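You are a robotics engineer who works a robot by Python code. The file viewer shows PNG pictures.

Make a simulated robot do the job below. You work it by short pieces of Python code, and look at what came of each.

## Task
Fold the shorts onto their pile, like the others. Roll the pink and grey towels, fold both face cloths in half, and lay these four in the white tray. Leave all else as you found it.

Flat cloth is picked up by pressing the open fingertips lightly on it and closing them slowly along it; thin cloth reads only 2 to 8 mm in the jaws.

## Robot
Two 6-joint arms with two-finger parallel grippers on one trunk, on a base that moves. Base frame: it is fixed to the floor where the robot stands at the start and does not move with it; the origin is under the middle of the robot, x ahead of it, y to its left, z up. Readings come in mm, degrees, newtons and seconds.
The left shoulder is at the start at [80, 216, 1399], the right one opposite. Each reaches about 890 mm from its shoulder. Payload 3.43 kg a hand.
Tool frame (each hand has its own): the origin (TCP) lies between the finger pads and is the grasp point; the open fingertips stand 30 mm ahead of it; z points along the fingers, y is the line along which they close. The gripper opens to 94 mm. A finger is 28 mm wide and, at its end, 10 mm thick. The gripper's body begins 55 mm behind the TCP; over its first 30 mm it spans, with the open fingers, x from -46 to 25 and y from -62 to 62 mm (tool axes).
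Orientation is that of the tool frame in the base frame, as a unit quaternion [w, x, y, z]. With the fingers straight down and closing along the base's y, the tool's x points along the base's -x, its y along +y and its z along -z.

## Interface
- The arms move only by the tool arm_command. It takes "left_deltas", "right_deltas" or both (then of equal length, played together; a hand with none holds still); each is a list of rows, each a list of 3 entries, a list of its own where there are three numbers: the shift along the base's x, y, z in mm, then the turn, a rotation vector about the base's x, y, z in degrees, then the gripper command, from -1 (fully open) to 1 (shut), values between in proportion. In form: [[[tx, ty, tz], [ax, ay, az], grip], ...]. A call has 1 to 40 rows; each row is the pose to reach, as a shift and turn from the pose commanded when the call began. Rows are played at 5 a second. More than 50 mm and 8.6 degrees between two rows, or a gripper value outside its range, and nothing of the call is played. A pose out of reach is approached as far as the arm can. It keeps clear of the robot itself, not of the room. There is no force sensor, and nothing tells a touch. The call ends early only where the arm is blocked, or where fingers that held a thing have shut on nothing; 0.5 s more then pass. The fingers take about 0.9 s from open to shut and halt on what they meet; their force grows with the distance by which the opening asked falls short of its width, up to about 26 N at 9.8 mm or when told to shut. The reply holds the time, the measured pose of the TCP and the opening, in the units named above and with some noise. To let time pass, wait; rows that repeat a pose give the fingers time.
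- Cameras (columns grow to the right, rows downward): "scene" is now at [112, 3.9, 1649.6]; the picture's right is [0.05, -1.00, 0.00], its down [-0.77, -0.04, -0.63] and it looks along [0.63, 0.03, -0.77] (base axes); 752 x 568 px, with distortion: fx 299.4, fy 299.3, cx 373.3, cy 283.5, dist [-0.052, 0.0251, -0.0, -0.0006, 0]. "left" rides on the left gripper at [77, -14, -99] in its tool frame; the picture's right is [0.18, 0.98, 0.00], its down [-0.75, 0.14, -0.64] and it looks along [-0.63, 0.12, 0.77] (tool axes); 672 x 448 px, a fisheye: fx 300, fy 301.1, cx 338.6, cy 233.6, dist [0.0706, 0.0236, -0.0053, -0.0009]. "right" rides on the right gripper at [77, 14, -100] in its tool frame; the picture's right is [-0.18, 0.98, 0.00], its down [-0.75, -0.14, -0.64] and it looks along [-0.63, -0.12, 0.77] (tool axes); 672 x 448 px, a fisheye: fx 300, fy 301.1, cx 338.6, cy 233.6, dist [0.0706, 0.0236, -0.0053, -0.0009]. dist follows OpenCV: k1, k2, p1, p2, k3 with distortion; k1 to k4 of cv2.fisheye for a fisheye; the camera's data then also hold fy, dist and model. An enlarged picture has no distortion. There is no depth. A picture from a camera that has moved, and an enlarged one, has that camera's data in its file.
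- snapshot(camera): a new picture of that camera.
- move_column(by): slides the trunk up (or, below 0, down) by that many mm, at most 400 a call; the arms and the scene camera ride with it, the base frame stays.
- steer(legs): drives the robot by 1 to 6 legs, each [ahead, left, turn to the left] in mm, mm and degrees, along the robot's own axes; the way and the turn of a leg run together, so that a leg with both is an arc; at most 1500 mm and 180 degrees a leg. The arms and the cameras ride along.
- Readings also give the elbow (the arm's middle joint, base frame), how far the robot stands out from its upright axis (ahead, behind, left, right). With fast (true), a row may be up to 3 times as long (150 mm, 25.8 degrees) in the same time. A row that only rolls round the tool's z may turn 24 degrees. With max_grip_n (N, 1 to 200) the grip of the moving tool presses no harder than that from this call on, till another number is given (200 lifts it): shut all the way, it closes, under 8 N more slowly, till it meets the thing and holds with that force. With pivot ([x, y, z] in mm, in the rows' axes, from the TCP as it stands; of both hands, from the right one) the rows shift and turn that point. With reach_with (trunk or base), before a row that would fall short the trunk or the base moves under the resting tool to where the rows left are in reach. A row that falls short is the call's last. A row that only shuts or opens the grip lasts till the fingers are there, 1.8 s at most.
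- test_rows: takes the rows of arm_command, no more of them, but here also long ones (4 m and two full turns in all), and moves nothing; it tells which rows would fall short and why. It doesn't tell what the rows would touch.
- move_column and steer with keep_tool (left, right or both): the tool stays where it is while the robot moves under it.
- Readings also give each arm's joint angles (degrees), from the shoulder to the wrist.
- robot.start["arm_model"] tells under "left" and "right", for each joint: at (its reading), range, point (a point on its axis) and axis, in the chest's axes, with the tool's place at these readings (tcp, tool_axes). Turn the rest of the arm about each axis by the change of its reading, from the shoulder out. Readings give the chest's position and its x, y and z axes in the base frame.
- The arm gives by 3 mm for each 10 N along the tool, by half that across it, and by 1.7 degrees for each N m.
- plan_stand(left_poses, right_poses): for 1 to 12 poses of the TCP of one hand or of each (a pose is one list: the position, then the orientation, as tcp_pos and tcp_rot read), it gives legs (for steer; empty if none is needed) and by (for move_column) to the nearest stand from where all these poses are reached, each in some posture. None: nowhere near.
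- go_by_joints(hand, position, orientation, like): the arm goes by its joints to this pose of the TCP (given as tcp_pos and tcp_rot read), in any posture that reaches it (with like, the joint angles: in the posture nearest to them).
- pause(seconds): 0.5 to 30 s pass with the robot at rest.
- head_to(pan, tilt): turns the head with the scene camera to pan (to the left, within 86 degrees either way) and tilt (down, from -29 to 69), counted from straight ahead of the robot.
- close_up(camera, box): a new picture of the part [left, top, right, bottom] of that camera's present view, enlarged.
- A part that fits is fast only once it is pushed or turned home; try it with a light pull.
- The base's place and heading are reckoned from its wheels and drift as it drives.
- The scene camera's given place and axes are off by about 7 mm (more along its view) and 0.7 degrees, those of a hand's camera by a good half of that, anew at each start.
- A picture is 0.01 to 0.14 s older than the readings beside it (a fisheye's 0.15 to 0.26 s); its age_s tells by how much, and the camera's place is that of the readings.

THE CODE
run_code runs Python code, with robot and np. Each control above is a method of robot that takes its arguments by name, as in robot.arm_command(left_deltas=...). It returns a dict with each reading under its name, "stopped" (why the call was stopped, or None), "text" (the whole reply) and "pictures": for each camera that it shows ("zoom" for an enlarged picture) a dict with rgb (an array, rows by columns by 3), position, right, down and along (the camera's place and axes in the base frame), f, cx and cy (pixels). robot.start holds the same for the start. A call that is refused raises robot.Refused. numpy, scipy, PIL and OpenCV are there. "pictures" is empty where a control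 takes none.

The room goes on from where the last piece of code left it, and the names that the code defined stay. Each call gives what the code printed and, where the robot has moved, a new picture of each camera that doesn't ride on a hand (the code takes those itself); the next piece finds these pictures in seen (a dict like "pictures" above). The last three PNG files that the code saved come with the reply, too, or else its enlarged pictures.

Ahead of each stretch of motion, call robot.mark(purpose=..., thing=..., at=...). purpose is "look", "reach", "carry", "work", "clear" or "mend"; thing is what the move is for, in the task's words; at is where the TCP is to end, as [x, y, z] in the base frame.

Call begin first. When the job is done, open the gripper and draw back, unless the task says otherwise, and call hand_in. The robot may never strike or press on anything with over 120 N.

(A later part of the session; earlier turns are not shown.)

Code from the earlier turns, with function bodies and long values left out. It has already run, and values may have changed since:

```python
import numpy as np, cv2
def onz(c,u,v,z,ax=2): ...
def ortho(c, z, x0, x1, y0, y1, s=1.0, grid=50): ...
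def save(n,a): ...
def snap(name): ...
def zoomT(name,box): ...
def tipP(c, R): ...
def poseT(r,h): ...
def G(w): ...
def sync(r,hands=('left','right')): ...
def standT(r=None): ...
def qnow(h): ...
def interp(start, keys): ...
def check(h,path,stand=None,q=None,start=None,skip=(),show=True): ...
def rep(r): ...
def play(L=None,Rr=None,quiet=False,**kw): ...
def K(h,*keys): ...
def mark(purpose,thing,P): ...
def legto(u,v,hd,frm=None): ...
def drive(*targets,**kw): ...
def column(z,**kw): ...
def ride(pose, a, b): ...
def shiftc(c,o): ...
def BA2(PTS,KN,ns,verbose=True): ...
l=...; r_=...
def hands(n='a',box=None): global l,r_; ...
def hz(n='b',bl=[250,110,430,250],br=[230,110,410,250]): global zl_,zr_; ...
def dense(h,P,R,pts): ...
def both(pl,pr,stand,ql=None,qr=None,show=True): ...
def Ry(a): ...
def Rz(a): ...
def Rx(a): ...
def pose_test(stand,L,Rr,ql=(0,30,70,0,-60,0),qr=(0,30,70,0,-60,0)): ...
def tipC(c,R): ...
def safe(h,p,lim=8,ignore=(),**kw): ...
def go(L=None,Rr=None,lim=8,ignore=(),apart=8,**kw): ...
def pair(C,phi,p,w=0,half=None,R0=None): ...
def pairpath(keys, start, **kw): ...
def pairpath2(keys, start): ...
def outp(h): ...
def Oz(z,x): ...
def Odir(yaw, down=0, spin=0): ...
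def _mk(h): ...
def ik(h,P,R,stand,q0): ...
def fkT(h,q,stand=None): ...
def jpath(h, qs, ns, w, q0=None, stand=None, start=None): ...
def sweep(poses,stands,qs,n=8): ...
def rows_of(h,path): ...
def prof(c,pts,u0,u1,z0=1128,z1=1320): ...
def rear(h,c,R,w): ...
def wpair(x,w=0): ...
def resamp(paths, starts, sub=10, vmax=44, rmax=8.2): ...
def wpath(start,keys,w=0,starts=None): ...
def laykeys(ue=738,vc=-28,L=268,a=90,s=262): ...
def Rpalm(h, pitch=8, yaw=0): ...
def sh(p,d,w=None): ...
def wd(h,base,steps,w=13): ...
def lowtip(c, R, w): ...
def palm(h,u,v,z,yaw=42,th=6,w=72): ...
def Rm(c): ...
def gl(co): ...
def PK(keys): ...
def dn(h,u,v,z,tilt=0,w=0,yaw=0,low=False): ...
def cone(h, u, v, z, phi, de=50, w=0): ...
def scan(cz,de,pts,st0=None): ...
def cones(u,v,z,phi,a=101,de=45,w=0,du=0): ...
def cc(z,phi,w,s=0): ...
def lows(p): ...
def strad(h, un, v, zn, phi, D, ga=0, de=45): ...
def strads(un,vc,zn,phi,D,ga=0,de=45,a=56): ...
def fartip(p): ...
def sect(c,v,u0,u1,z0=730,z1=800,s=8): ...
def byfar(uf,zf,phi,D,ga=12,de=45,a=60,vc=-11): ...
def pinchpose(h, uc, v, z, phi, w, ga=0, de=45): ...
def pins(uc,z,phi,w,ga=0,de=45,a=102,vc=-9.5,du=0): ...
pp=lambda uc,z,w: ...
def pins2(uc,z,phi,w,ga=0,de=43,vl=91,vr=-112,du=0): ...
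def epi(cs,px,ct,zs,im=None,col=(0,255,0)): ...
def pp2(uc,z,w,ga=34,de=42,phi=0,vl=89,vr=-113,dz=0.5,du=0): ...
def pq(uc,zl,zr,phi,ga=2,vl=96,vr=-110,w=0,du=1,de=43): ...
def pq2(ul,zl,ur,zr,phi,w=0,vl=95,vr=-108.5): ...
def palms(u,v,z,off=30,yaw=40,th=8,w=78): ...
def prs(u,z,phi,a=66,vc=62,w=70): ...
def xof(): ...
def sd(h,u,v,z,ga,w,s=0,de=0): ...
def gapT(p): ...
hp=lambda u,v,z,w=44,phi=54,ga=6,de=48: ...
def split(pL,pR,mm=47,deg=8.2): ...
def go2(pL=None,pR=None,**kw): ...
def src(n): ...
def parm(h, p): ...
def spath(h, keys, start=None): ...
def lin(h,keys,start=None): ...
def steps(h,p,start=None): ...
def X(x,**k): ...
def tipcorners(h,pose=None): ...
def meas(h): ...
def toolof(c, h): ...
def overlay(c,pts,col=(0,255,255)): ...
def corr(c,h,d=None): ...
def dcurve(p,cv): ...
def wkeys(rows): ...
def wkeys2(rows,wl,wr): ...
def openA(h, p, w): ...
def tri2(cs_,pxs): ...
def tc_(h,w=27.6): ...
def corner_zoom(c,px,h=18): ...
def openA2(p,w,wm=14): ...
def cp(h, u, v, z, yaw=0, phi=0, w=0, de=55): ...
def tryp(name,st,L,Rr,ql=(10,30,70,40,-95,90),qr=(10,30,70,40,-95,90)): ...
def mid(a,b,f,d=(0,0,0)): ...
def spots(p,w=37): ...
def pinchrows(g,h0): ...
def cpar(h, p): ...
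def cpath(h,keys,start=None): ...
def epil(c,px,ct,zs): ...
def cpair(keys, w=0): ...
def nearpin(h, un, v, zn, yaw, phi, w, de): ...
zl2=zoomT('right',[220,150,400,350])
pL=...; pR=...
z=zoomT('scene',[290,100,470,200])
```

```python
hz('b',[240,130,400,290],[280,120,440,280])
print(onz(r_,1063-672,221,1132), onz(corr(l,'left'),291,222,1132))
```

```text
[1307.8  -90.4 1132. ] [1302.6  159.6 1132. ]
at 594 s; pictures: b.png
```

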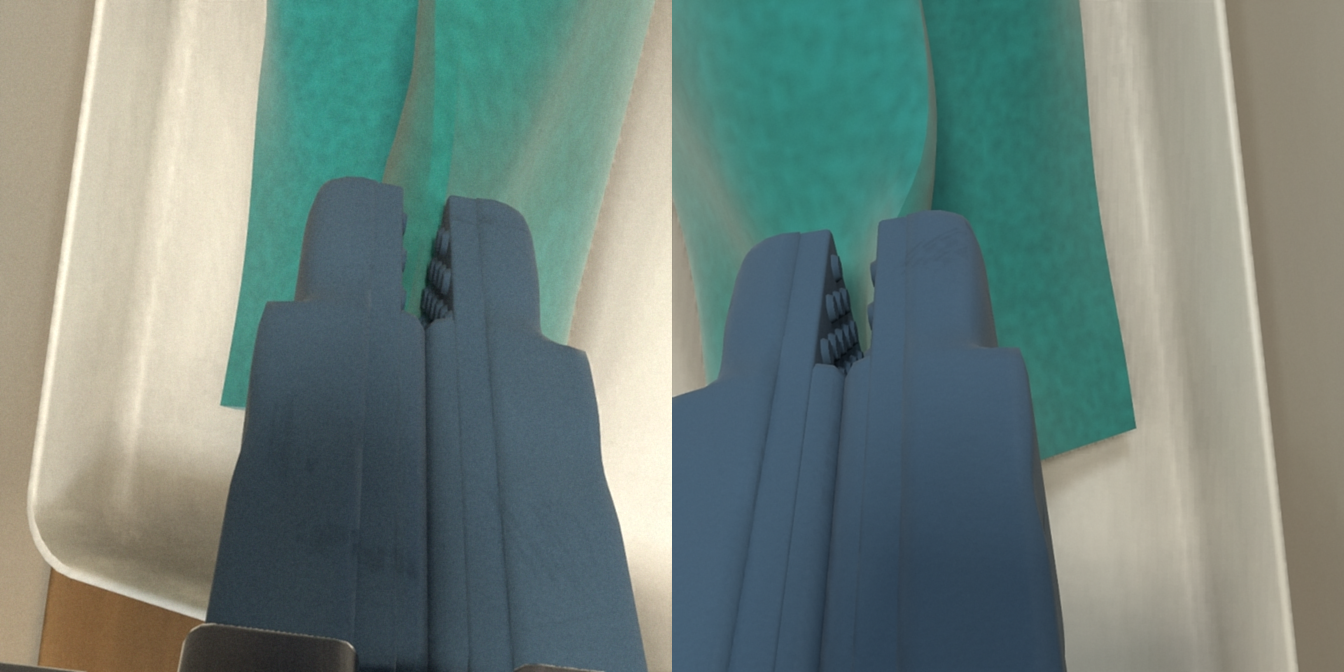

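```python
pL,pR=cpair([(2,1198,33,112,1166,32,57),(3,1180,33,112,1137,32,58)])
print(lows(pL[-1]),lows(pR[-1]),lows(cp('left',1180,145,1137,0,32,14,58)))
mark('carry','green face cloth',pL[-1][0])
go(pL,pR,ignore=[('body','tray')])
hands('a'); z=zoomT('scene',[310,110,450,190]); save('z',z['rgb']); hz('b',[190,80,400,290],[280,70,490,280])
```

```text
[1130.9 1142.2 1167.2 1269.4] [1130.9 1142.2 1167.2 1269.4] [1127.2 1138.5 1167.2 1269.4]
left 5 rows step 24 0.9 short [] 
  q end [  0.  56.  72.  32. -95.  93.] min [  0.  56.  60.  32. -95.  91.] max [  0.  65.  72.  34. -92.  93.] dq 5.0 
  near [((11, 4), ('body', 'tray')), ((25, 4), ('body', 'pile'))]
right 5 rows step 24 0.9 short [] 
  q end [  2.  56.  72.  33. -95.  92.] min [  2.  56.  59.  33. -96.  90.] max [  2.  65.  72.  35. -93.  92.] dq 5.0 
  near [((0, 4), ('body', 'tray')), ((33, 4), ('body', 'shelf'))]
  arms apart (172, 4)
left [1162.3  150.3 1166.6] err [-1.1 -0.1  3. ] rot 0.4 w 4.0 q [  0.  56.  72.  32. -95.  93.]
right [1162.2  -83.8 1164.6] err [-1.2  0.6  1. ] rot 0.2 w 3.7 q [  2.  56.  72.  33. -96.  92.]
stand [ 395.4   42.9    0.  1319.6] t 596.0 stopped None
at 596 s; pictures: scene, a.png, z.png, b.png
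```

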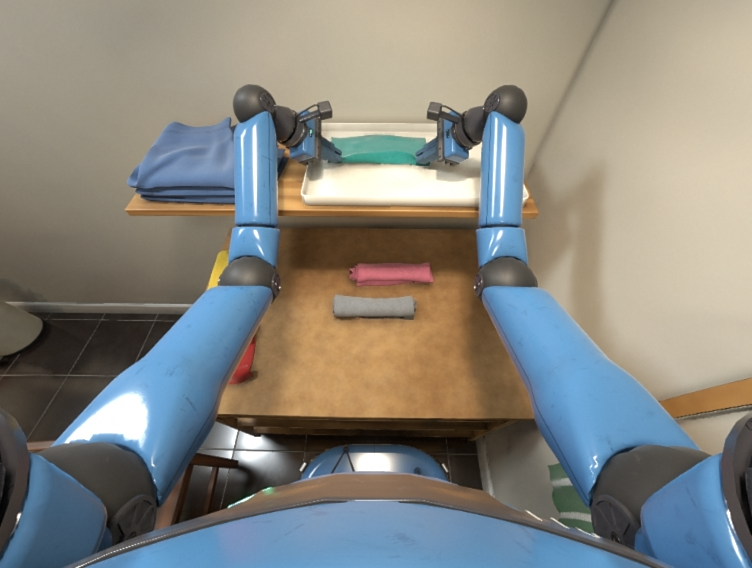

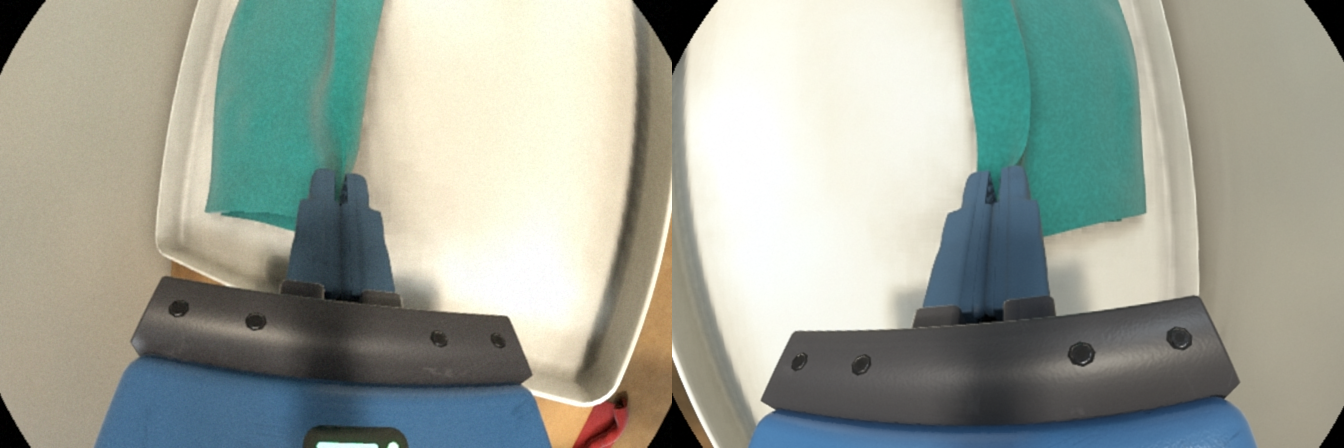

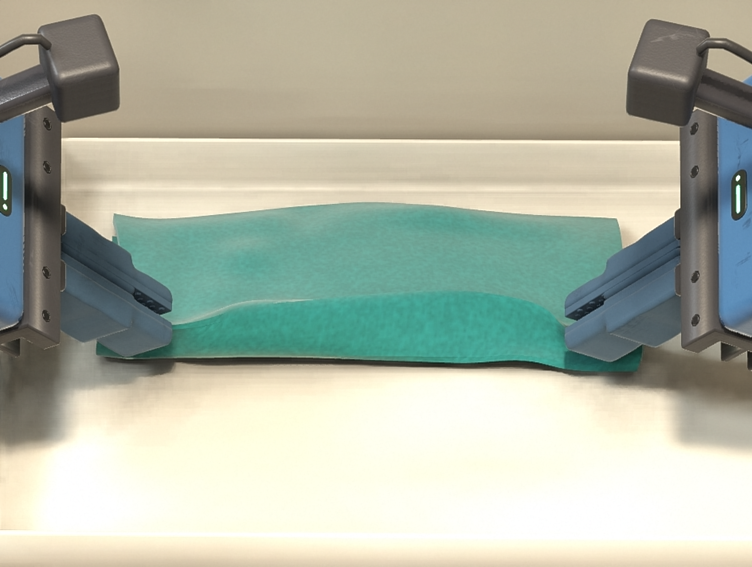

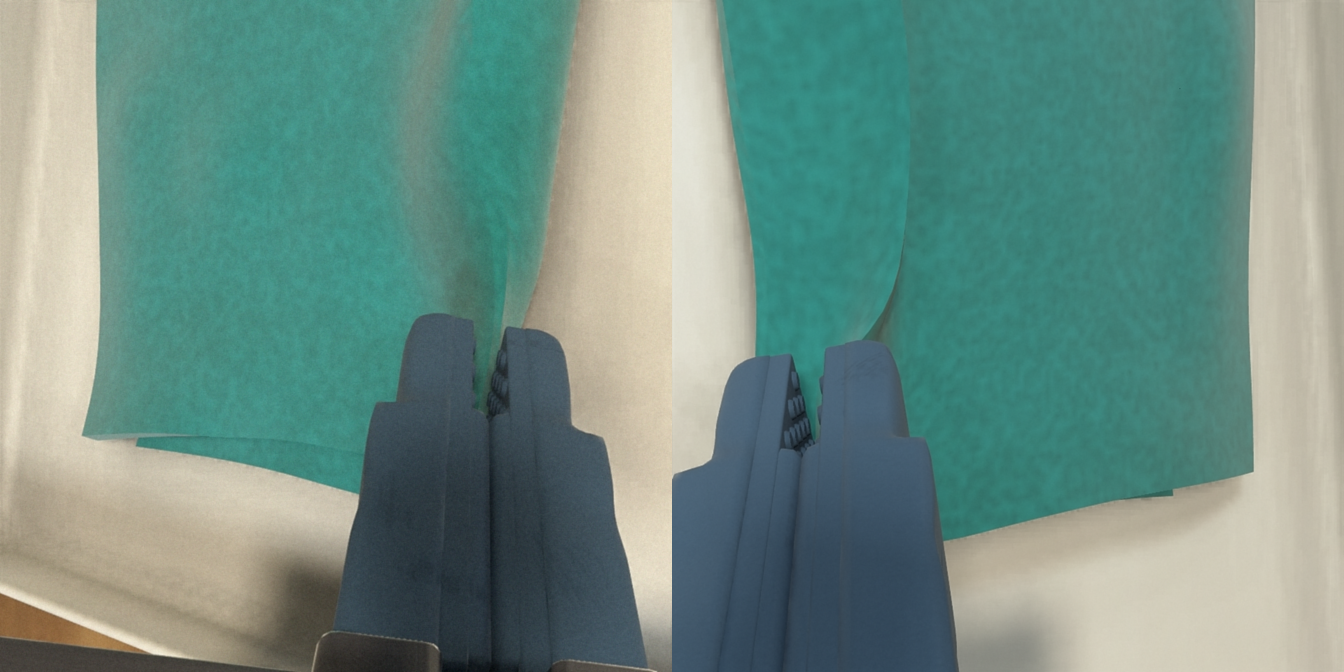

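```python
cl=corr(zl_,'left')
print('L top',onz(cl,83,436,1134),'L low',onz(cl,137,445,1127))
print('R top',onz(zr_,1253-672,471,1134),'R low',onz(zr_,1172-672,494,1127))
print('scene', onz(z,114,214,1134),onz(z,113,236,1127),onz(z,617,219,1134), 'near',onz(z,97,355,1127),onz(z,350,362,1127),onz(z,638,371,1127))
print(tri2([cl,z],[(83,436),(114,214)]),tri2([zr_,z],[(1253-672,471),(617,219)]))
zz=zoomT('right',[420,180,490,250]); save('c',zz['rgb'])
```

```text
L top [1291.4  162.5 1134. ] L low [1280.3  162.7 1127. ]
R top [1286.1  -93.8 1134. ] R low [1267.3  -96.1 1127. ]
scene [1285.6  163.3 1134. ] [1277.7  163.9 1127. ] [1282.   -90.5 1134. ] near [1176.9  163.1 1127. ] [1171.9   44.1 1127. ] [1165.4  -90.1 1127. ]
(array([1304.5,  165.3, 1123.4]), [np.float64(0.8), np.float64(0.8)]) (array([1298.7,  -94.6, 1124.3]), [np.float64(1.0), np.float64(1.0)])
at 596 s; pictures: c.png
```

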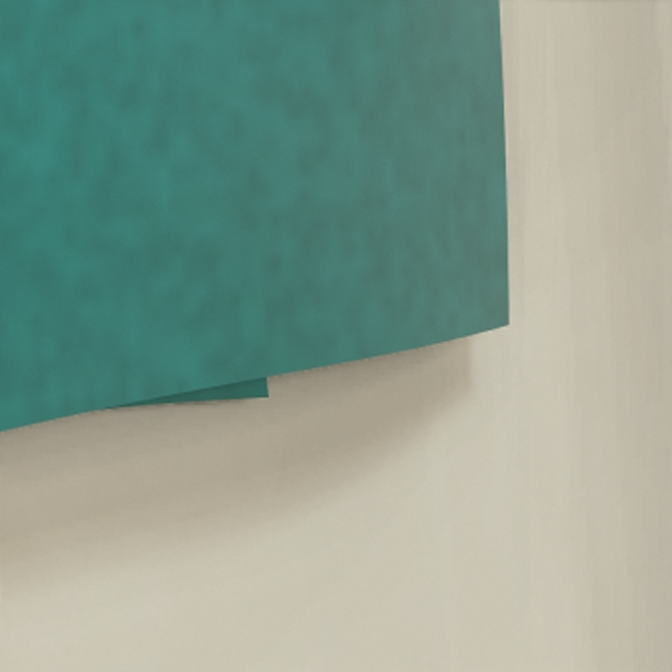

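```python
pL,pR=cpair([(2,1165,33,112,1145,34,58),(4,1095,33,112,1146,34,57),(2,1076,33,112,1143,32,56)])
mark('carry','green face cloth',pL[-1][0])
go(pL,pR,ignore=[('body','tray')])
hands('a'); z=zoomT('scene',[290,125,470,215]); save('z',z['rgb']); hz('b',[190,80,400,290],[280,70,490,280])
```

```text
left 8 rows step 20 1.4 short [] 
  q end [   1.   43.  100.   36. -108.  102.] min [   0.   43.   75.   32. -108.   93.] max [  1.  55. 100.  36. -95. 102.] dq 6.0 
  near [((11, 0), ('body', 'tray')), ((27, 0), ('body', 'pile'))]
right 8 rows step 20 1.4 short [] 
  q end [   3.   43.  100.   38. -109.  101.] min [   2.   43.   75.   33. -109.   92.] max [  3.  55. 100.  38. -96. 101.] dq 6.0 
  near [((3, 0), ('body', 'tray')), ((36, 0), ('body', 'shelf'))]
  arms apart (172, 0)
left [1058.9  152.2 1170. ] err [-0.6  0.7  0.6] rot 0.3 w 4.0 q [   1.   43.  100.   37. -108.  102.]
right [1058.8  -84.6 1170.1] err [-0.7  0.9  0.7] rot 0.4 w 3.7 q [   3.   43.  100.   38. -109.  101.]
stand [ 396.4   43.     0.  1319.5] t 598.6 stopped None
at 599 s; pictures: scene, a.png, z.png, b.png
```

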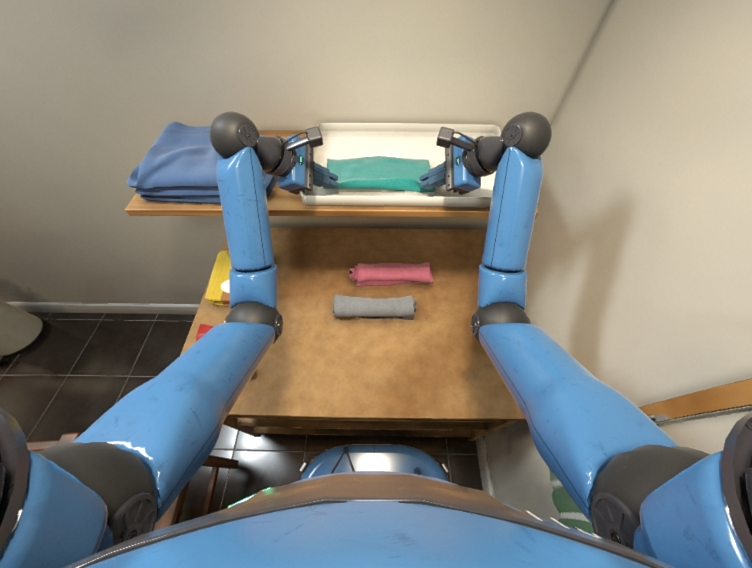

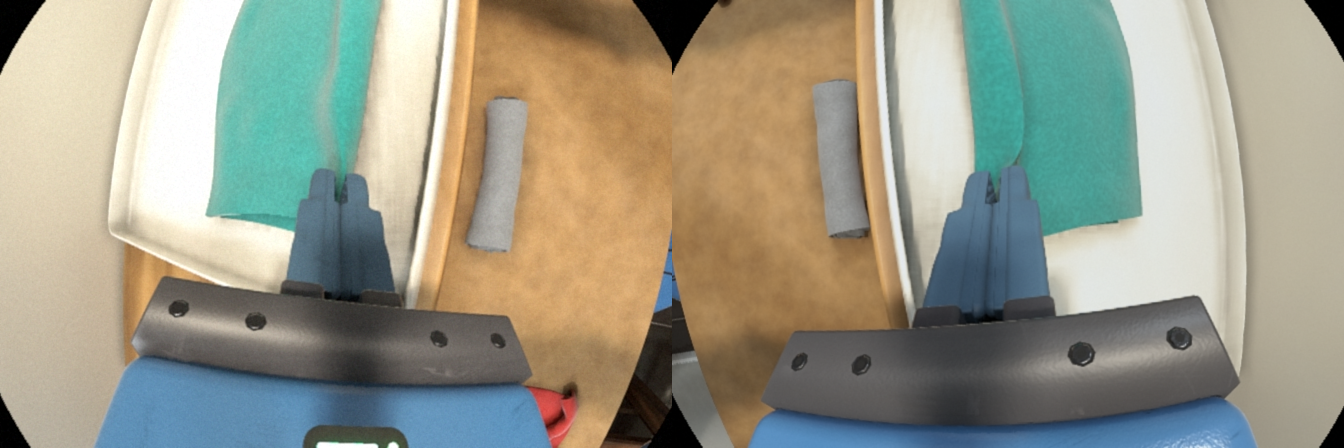

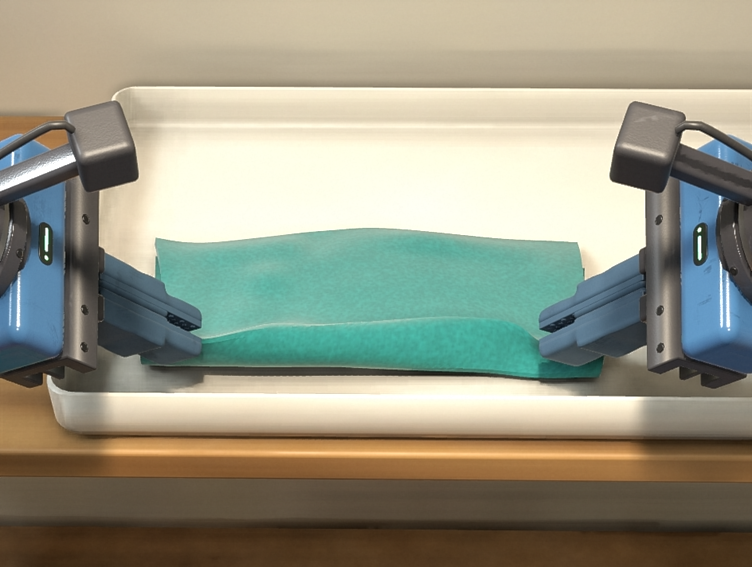

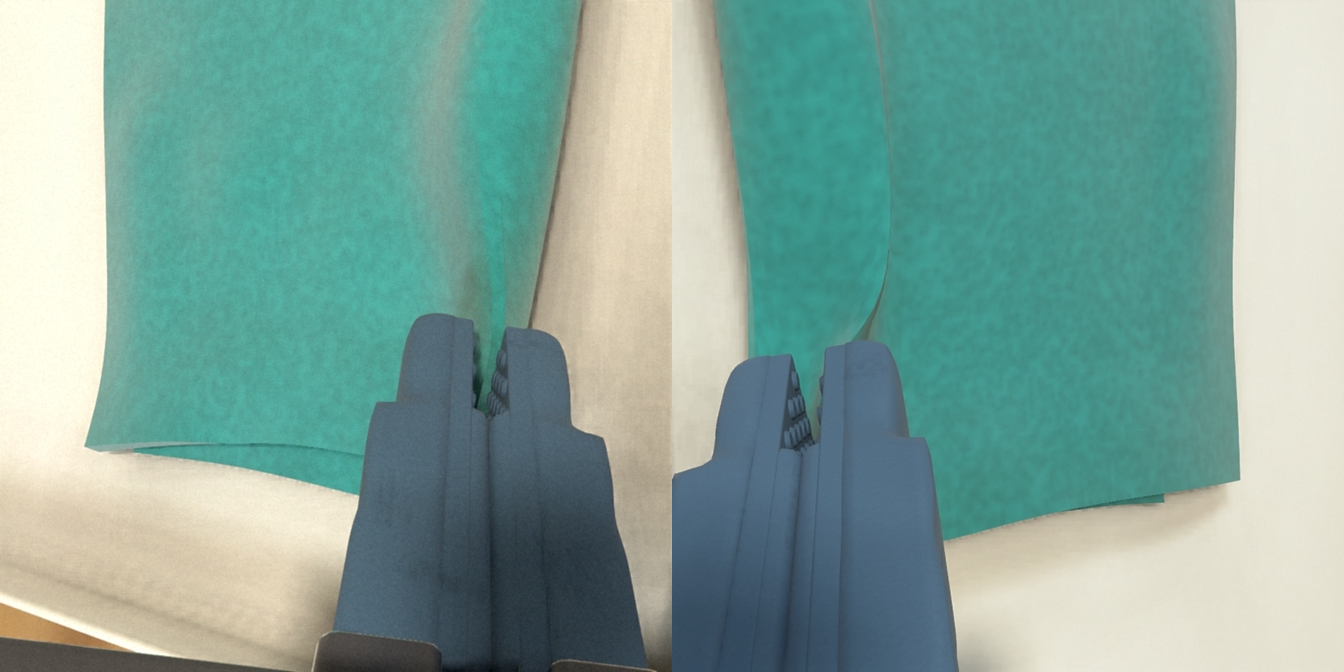

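```python
pL,pR=cpair([(2,1076,33,112,1141,30,56,14),(2,1070,33,115,1152,28,56,16),(2,1066,33,126,1185,24,55,16)])
mark('clear','green face cloth',pL[-1][0])
go(pL,pR,ignore=[('body','tray')])
hands('a'); z=zoomT('scene',[290,125,470,215]); save('z',z['rgb']); hz('b',[190,80,400,290],[280,70,490,280])
```

```text
left 6 rows step 22 2.4 short [(4, 2), (5, 14)] 
  q end [   3.   51.   96.   42. -117.  109.] min [   1.   43.   96.   37. -117.  102.] max [   3.   51.  100.   42. -108.  109.] dq 3.0 
  near [((27, 0), ('body', 'tray')), ((33, 0), ('body', 'pile'))]
right 6 rows step 22 2.4 short [(4, 5), (5, 16)] 
  q end [   5.   51.   95.   43. -118.  108.] min [   3.   44.   95.   38. -118.  101.] max [   5.   51.   99.   43. -109.  108.] dq 3.0 
  near [((24, 0), ('body', 'tray')), ((38, 0), ('body', 'shelf'))]
  arms apart (180, 0)
NOT PLAYED
Traceback (most recent call last):
  File "code297", line 3, in <module>
    go(pL,pR,ignore=[('body','tray')])
    ~~^^^^^^^^^^^^^^^^^^^^^^^^^^^^^^^^
  File "code59", line 20, in go
    if not ok: print('NOT PLAYED'); raise SystemExit
                                    ^^^^^^^^^^^^^^^^
SystemExit
at 599 s; pictures: none, as the robot has not moved
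```

```python
pL,pR=cpair([(2,1076,33,112,1141,31,56,14),(2,1072,33,115,1153,33,54,16),(2,1072,33,126,1185,38,51,16)])
mark('clear','green face cloth',pL[-1][0])
go(pL,pR,ignore=[('body','tray')])
hands('a'); z=zoomT('scene',[290,125,470,215]); save('z',z['rgb']); hz('b',[190,80,400,290],[280,70,490,280])
```

```text
left 6 rows step 20 3.4 short [] 
  q end [   5.   44.  103.   44. -107.  101.] min [   1.   43.  100.   37. -108.  101.] max [   5.   44.  103.   44. -107.  102.] dq 3.0 
  near [((27, 0), ('body', 'tray')), ((33, 0), ('body', 'pile'))]
right 6 rows step 20 3.4 short [] 
  q end [   7.   44.  103.   46. -108.  100.] min [   3.   43.   99.   38. -109.  100.] max [   7.   44.  103.   46. -108.  101.] dq 3.0 
  near [((24, 0), ('body', 'tray')), ((38, 0), ('body', 'shelf'))]
  arms apart (180, 0)
left [1052.7  168.4 1209.2] err [-0.6  0.1  0.2] rot 0.2 w 14.9 q [   5.   44.  104.   44. -107.  101.]
right [1052.4 -100.9 1209.7] err [-0.8  1.4  0.7] rot 0.2 w 15.2 q [   7.   45.  103.   46. -108.  100.]
stand [ 396.2   43.     0.  1319.5] t 600.8 stopped None
at 601 s; pictures: scene, a.png, z.png, b.png
```

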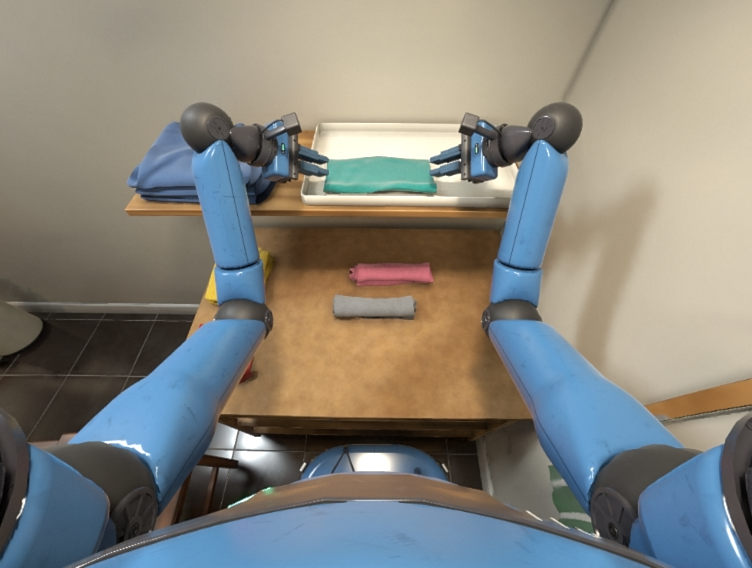

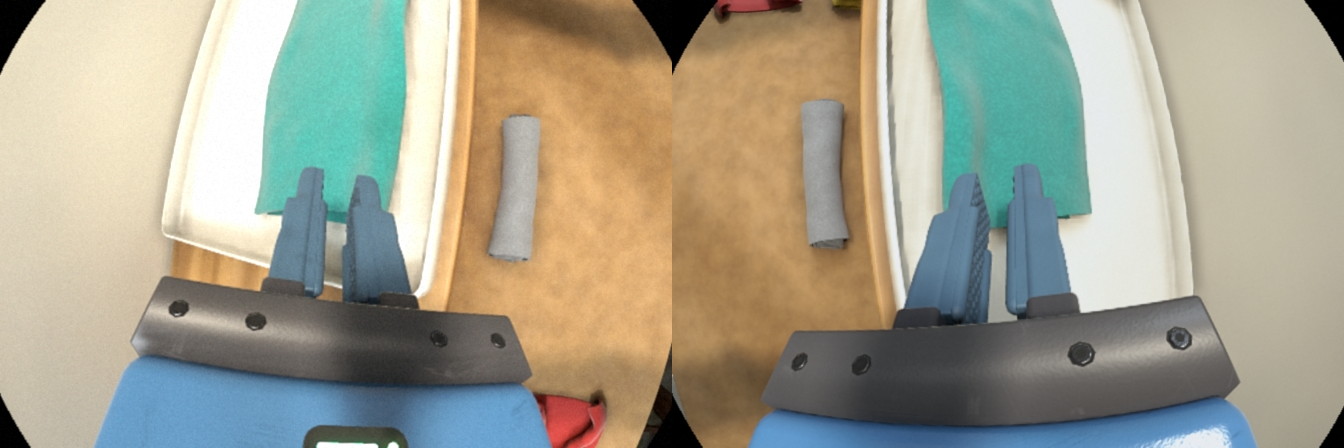

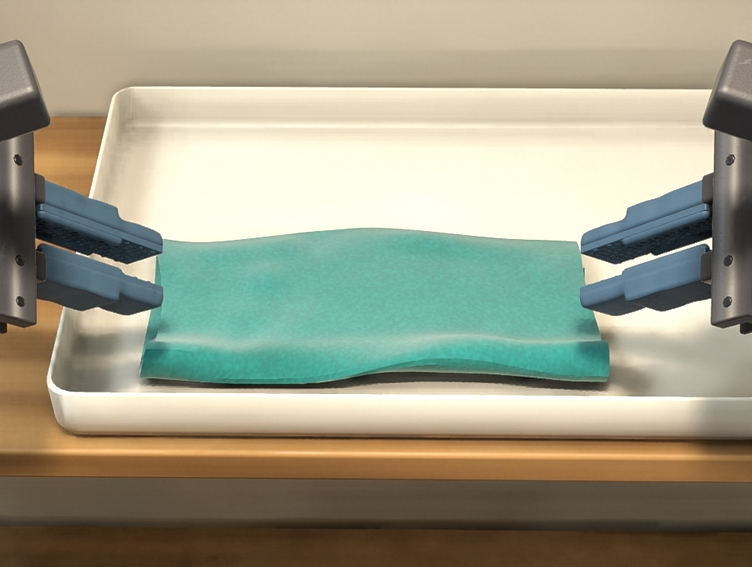

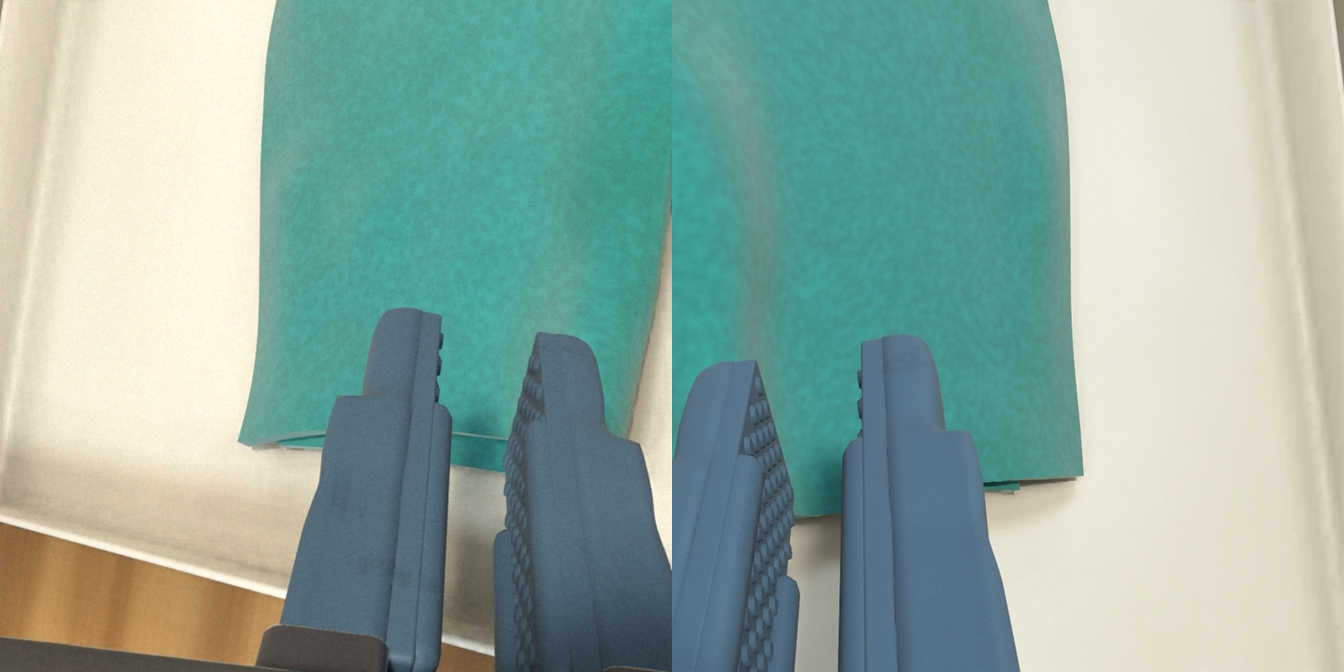

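```python
zz=zoomT('right',[365,190,425,245]); save('c',zz['rgb'])
print('R top',onz(zr_,1083-672,475,1131),'R low',onz(zr_,1017-672,488,1127))
cl=corr(zl_,'left'); print('L top',onz(cl,239,442,1131),'L low',onz(cl,270,449,1127))
print('scene',[onz(z,*p).round() for p in [(141,378,1127),(290,384,1127),(450,375,1127),(609,380,1127),(370,229,1131),(577,241,1131)]])
```

```text
R top [1188.2  -93.7 1131. ] R low [1165.   -95.1 1127. ]
L top [1192.4  163.5 1131. ] L low [1182.8  164.3 1127. ]
scene [array([1064.,  163., 1127.]), array([1059.,   80., 1127.]), array([1067.,   -8., 1127.]), array([1063.,  -96., 1127.]), array([1199.,   35., 1131.]), array([1187.,  -90., 1131.])]
at 601 s; pictures: c.png
```

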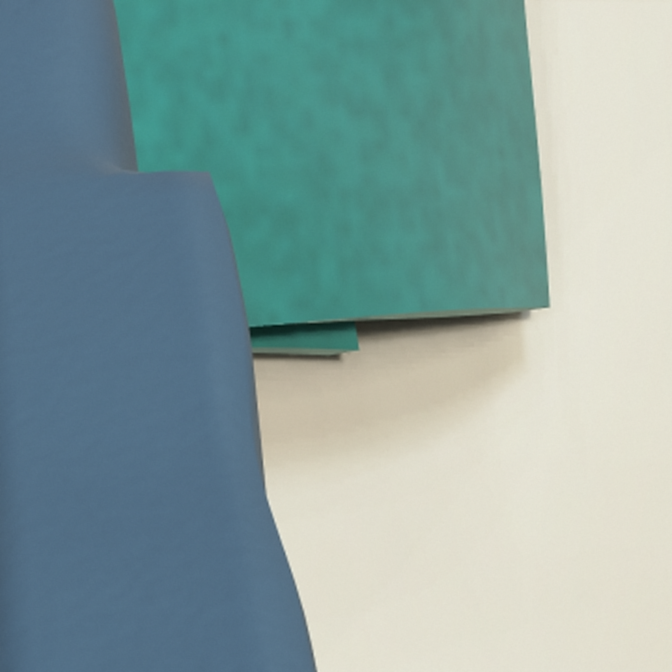

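```python
pL,pR=cpair([(2,1015,33,135,1195,48,50,27),(3,950,33,140,1150,54,50,27),(3,900,33,140,1050,44,52,27)])
for h,p in (('left',pL),('right',pR)): print(safe(h,p,8,[('body','tray')]))
for st in [(390,230,0,1320),(390,230,0,1360),(390,230,0,1400),(380,230,8,1360)]:
    tryp('mid',st,cp('left',835,578,743,0,0,36,63),cp('right',850,410,743,0,0,36,63))
    tryp('cor',st,cp('left',745,570,743,0,0,36,63),cp('right',785,405,743,0,0,36,63))
```

```text
left 8 rows step 40 5.9 short [] 
  q end [  10.    5.  137.   45. -100.   90.] min [   6.    5.  113.   45. -106.   90.] max [  10.   40.  138.   49. -100.  100.] dq 8.0 
  near []
True
right 8 rows step 40 5.9 short [] 
  q end [  13.    6.  136.   48. -102.   88.] min [   9.    6.  112.   48. -107.   88.] max [  14.   40.  137.   52. -101.   99.] dq 7.0 
  near []
True
mid (390, 230, 0, 1320)
  left [  32.   12.   82.   24. -107.   62.] 0.0 [(51, 'fore', 'chair'), (68, 'body', 'table')]
  right [-38.  21.  68.  22. -73. 125.] 0.0 [(63, 'body', 'table'), (93, 'body', 'yellow')]
  arms apart (86, 0)
cor (390, 230, 0, 1320)
  left [  39.   -1.   97.   23. -113.   57.] 0.0 [(26, 'fore', 'chair'), (66, 'body', 'table')]
  right [-43.  12.  82.  20. -75. 131.] 0.0 [(63, 'body', 'table'), (149, 'body', 'yellow')]
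  arms apart (82, 0)
mid (390, 230, 0, 1360)
  left [  32.   13.   73.   23. -100.   59.] 0.0 [(67, 'fore', 'chair'), (68, 'body', 'table')]
  right [-38.  23.  58.  23. -66. 122.] 0.0 [(63, 'body', 'table'), (93, 'body', 'yellow')]
  arms apart (86, 0)
cor (390, 230, 0, 1360)
  left [  39.   -0.   90.   22. -106.   54.] 0.0 [(35, 'fore', 'chair'), (66, 'body', 'table')]
  right [-43.  13.  73.  21. -68. 128.] 0.0 [(63, 'body', 'table'), (149, 'body', 'yellow')]
  arms apart (82, 0)
mid (390, 230, 0, 1400)
  left [ 32.  15.  63.  23. -93.  56.] 0.0 [(68, 'body', 'table'), (88, 'fore', 'chair')]
  right [-38.  26.  45.  25. -57. 117.] 0.0 [(63, 'body', 'table'), (93, 'body', 'yellow')]
  arms apart (86, 0)
cor (390, 230, 0, 1400)
  left [ 39.   1.  81.  21. -99.  52.] 0.0 [(46, 'fore', 'chair'), (66, 'body', 'table')]
  right [-43.  15.  63.  22. -61. 125.] 0.0 [(63, 'body', 'table'), (149, 'body', 'yellow')]
  arms apart (82, 0)
mid (380, 230, 8, 1360)
  left [ 20.  18.  65.  24. -97.  62.] 0.0 [(63, 'fore', 'chair'), (68, 'body', 'table')]
  right [-30.  18.  66.  23. -68. 123.] 0.0 [(63, 'body', 'table'), (93, 'body', 'yellow')]
  arms apart (86, 0)
cor (380, 230, 8, 1360)
  left [  26.    4.   85.   23. -103.   59.] 0.0 [(26, 'fore', 'chair'), (66, 'body', 'table')]
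  right [-36.   9.  79.  21. -69. 129.] 0.0 [(63, 'body', 'table'), (149, 'body', 'yellow')]
  arms apart (82, 0)
at 601 s; pictures: none, as the robot has not moved
```

```python
pL=cpath('left',[(2,[1015,172,1195,0,48,27,50]),(3,[950,205,1150,0,54,27,50]),(3,[900,270,1060,0,42,32,52])])
pR=cpath('right',[(2,[1015,-96,1195,0,48,27,50]),(3,[950,-60,1150,0,54,27,50]),(3,[900,10,1060,0,42,32,52])])
st0=standT(); st1=(390,230,0,st0[3])
ql=ik('left',pL[-1][0],pL[-1][1],st0,qnow('left'))[0]; qr=ik('right',pR[-1][0],pR[-1][1],st0,qnow('right'))[0]
sweep({'left':pL[-1],'right':pR[-1]},[st0,st1],{'left':ql,'right':qr})
for h,p in (('left',pL),('right',pR)): print(safe(h,p,8,[('body','tray')]))
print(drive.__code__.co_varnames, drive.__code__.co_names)
```

```text
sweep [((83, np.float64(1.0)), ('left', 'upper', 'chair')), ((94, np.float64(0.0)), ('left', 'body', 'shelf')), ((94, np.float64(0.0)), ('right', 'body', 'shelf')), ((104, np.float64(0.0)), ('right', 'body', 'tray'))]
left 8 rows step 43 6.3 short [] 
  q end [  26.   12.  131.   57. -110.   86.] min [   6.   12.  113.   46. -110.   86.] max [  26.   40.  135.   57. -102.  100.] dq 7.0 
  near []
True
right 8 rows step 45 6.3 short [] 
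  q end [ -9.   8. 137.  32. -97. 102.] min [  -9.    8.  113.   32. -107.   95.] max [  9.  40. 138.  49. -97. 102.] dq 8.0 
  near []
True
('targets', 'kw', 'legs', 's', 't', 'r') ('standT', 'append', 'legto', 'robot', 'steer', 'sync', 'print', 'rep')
at 601 s; pictures: none, as the robot has not moved
```

```python
mark('reach','red face cloth',pL[-1][0]+np.array([0,187,0]))
go(pL,pR,ignore=[('body','tray')])
drive((390,230,0))
c=snap('scene'); hands('a'); save('s',c['rgb'])
```

```text
left 8 rows step 43 6.3 short [] 
  q end [  26.   12.  131.   57. -110.   86.] min [   6.   12.  113.   46. -110.   86.] max [  26.   40.  135.   57. -102.  100.] dq 7.0 
  near []
right 8 rows step 45 6.3 short [] 
  q end [ -9.   8. 137.  32. -97. 102.] min [  -9.    8.  113.   32. -107.   95.] max [  9.  40. 138.  49. -97. 102.] dq 8.0 
  near []
  arms apart (219, 7)
left [ 878.8  279.7 1082.9] err [-0.7  1.   0.1] rot 0.2 w 31.9 q [  26.   11.  132.   57. -110.   86.]
right [ 878.1    2.5 1083.5] err [-1.4  1.2  0.7] rot 0.2 w 32.2 q [-10.   8. 137.  32. -97. 102.]
stand [ 396.    43.5    0.  1319.5] t 603.4 stopped None
left [ 873.3  461.4 1083.2] err [0. 0. 0.] rot 0.0 w 31.9 q [  27.   11.  132.   57. -110.   86.]
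right [ 873.5  185.4 1083.8] err [0. 0. 0.] rot 0.0 w 32.2 q [-10.   8. 137.  31. -97. 103.]
stand [ 390.7  225.9   -0.1 1319.5] t 605.6 stopped None
at 606 s; pictures: scene, a.png, s.png
```

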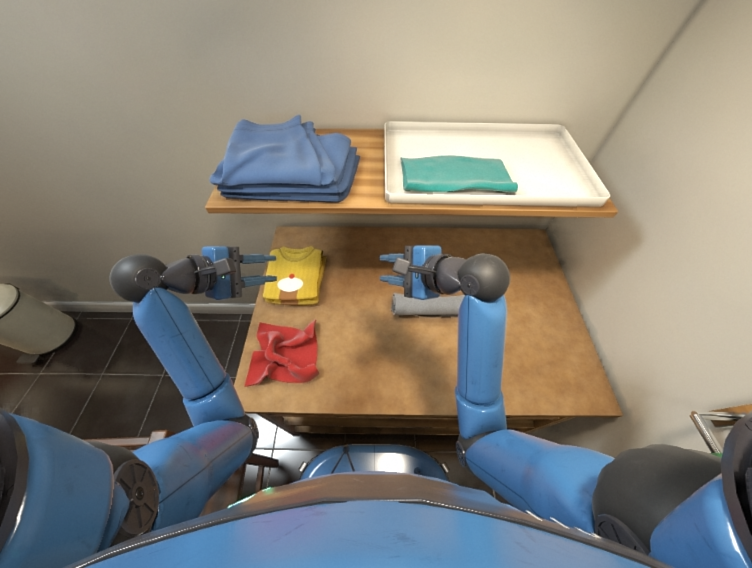

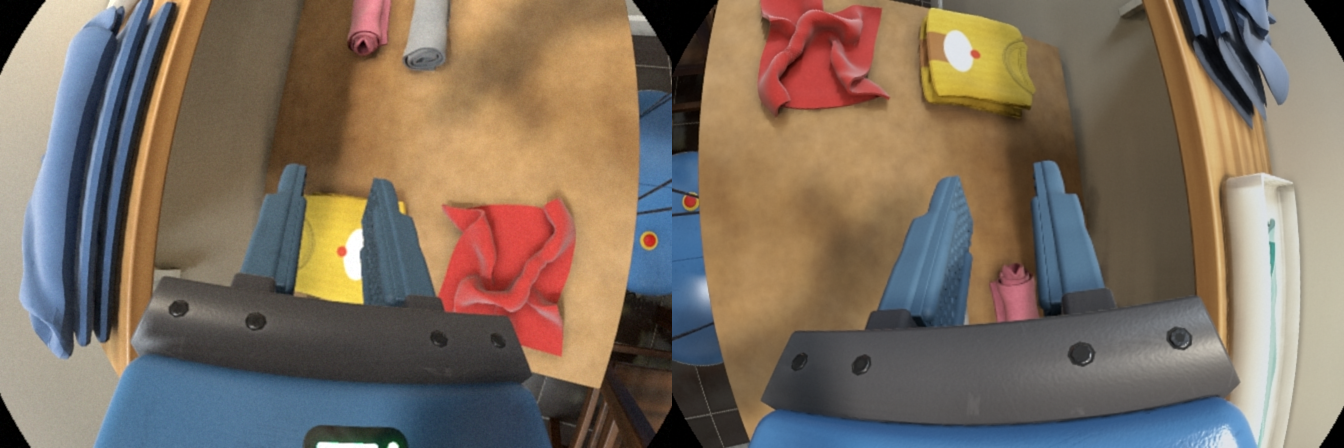

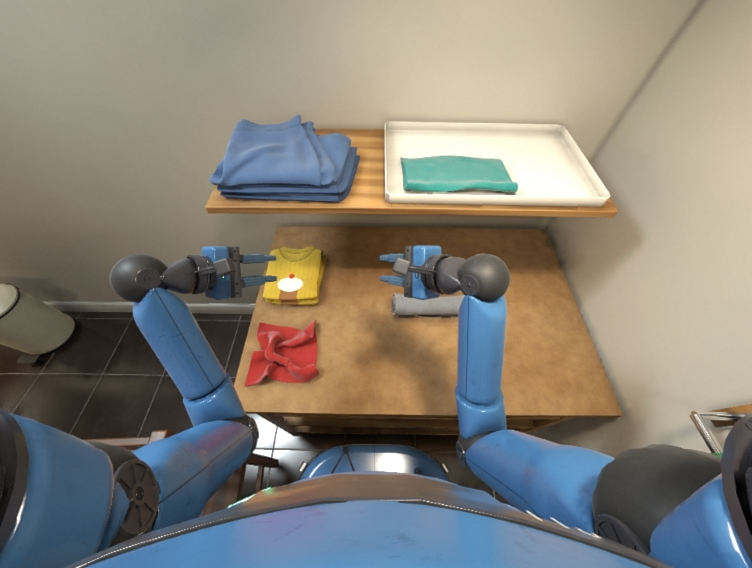

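```python
zs=zoomT('scene',[232,312,332,392]); save('z',zs['rgb'])
hz('b',[420,185,600,365],[70,0,230,130])
o=ortho(zs,745,690,960,360,630,2.5,50); save('o',o)
zg=zoomT('scene',[390,135,530,215]); save('g',zg['rgb'])
```

```text
at 606 s; pictures: b.png, o.png, g.png
```

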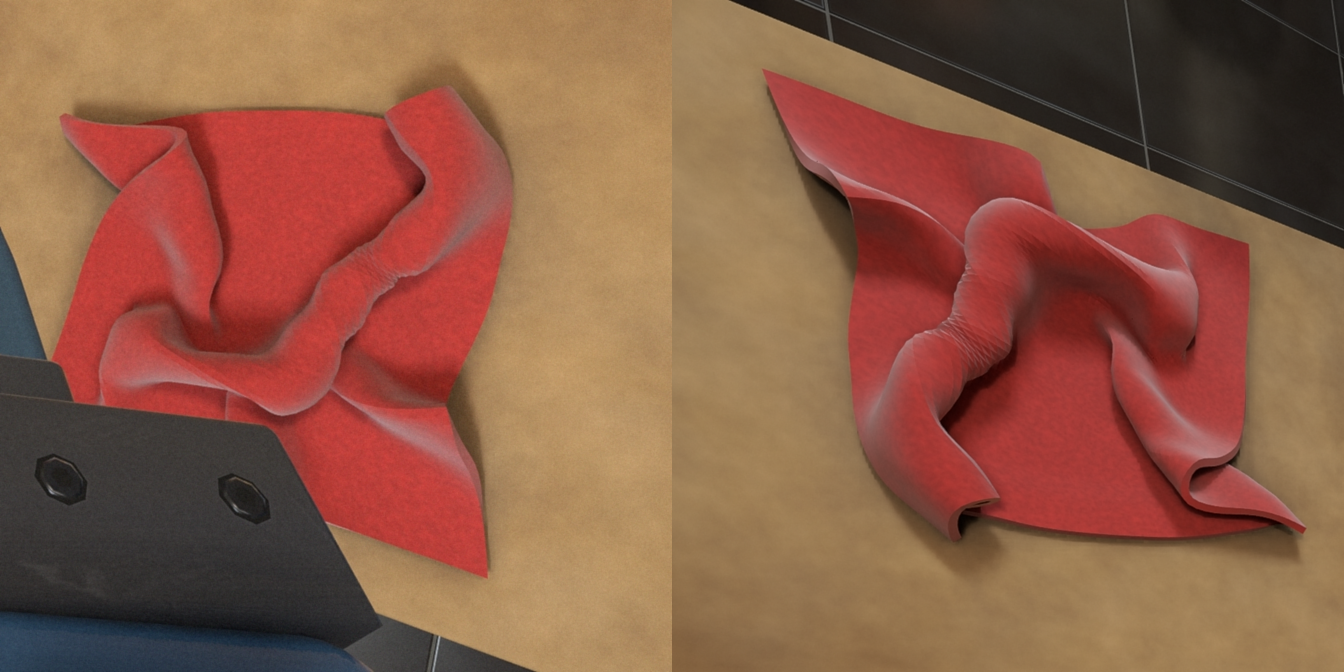

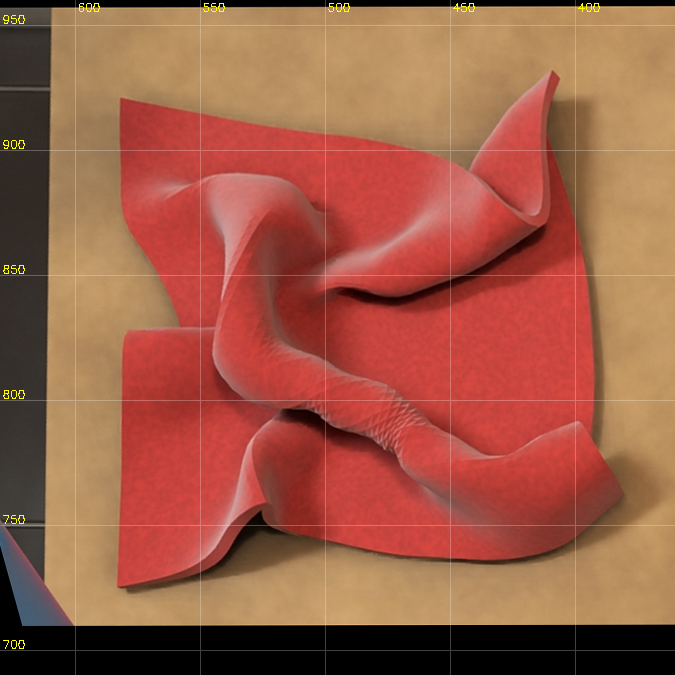

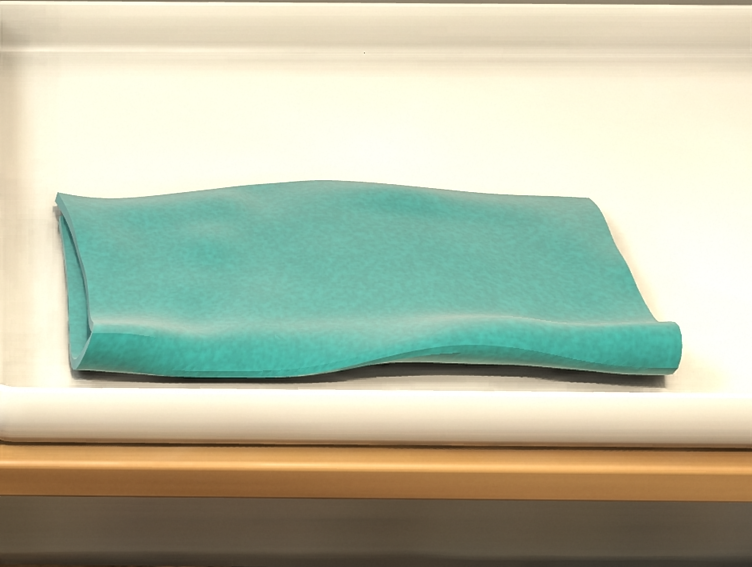

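```python
a1=zoomT('left',[530,185,590,245]); a2=zoomT('right',[80,80,130,130]); a3=zoomT('scene',[295,358,327,388])
save('c',np.hstack([a1['rgb'],a2['rgb']])); save('d',a3['rgb'])
a1=corr(a1,'left'); cl=corr(zl_,'left')
print('near-left',tri2([cl,zr_],[(487,577),(763-672,69)]))
print('far-right',tri2([cl,zr_],[(63,114),(1305-672,530)]))
print('near-right',tri2([cl,zr_],[(451,86),(955-672,540)]))
print('apex',tri2([cl,zr_],[(386,112),(998-672,499)]))
```

```text
near-left (array([727.4, 582.3, 743.7]), [np.float64(2.7), np.float64(2.7)])
far-right (array([927. , 404.2, 756.6]), [np.float64(2.5), np.float64(2.5)])
near-right (array([766.3, 377.6, 746.6]), [np.float64(2.3), np.float64(2.3)])
apex (array([786.6, 393.1, 762.5]), [np.float64(3.3), np.float64(3.3)])
at 606 s; pictures: c.png, d.png
```

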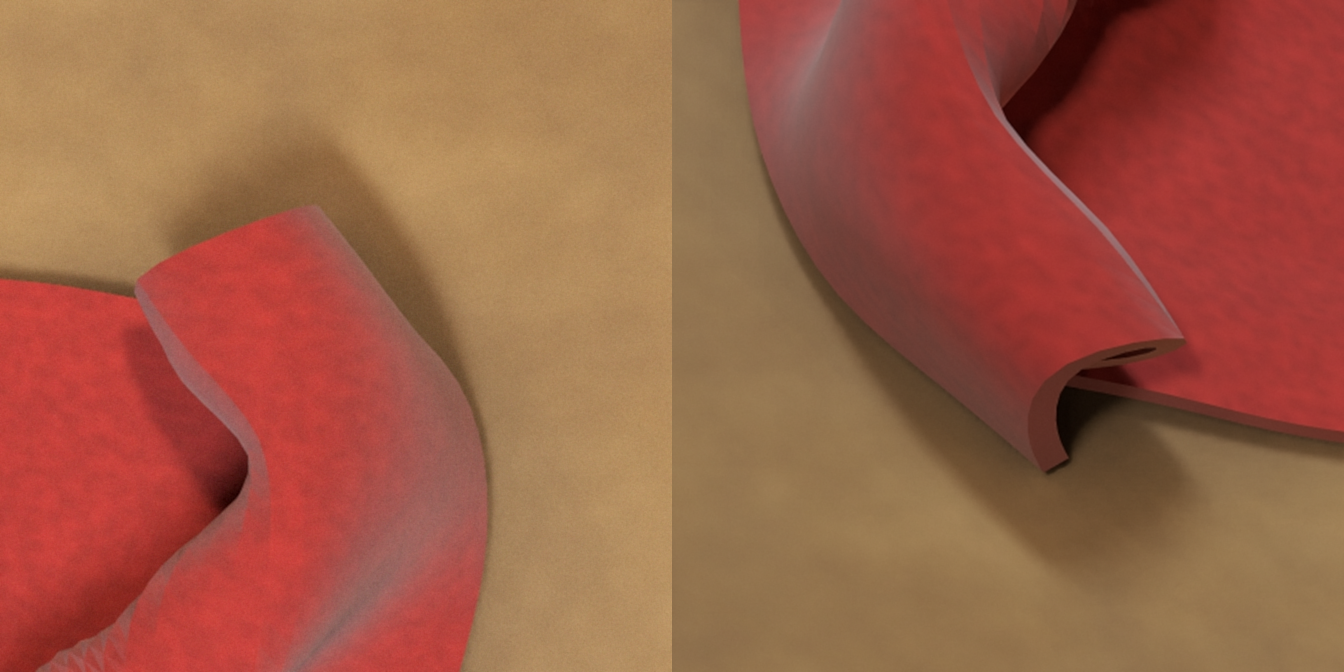

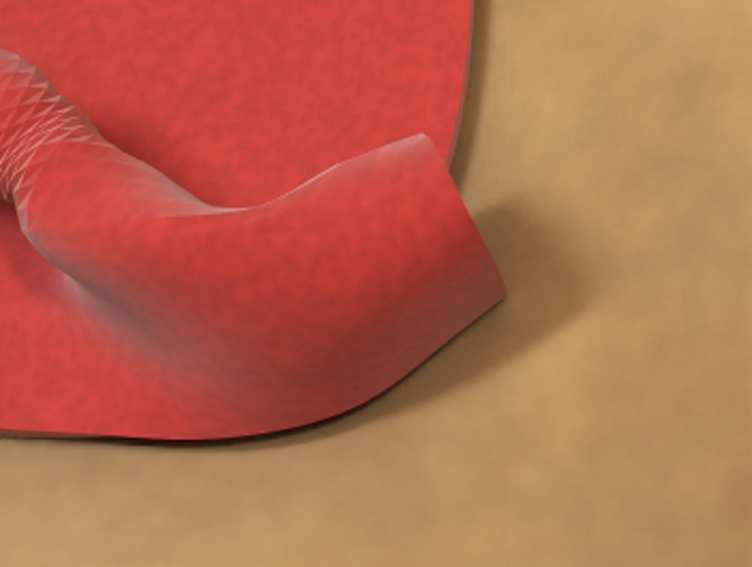

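```python
a1=zoomT('left',[435,190,500,255]); a2=zoomT('right',[160,60,225,125]); a3=zoomT('scene',[292,314,324,344])
save('c',np.hstack([a1['rgb'],a2['rgb']])); save('d',a3['rgb'])
a1=corr(a1,'left')
```

```text
at 606 s; pictures: c.png, d.png
```

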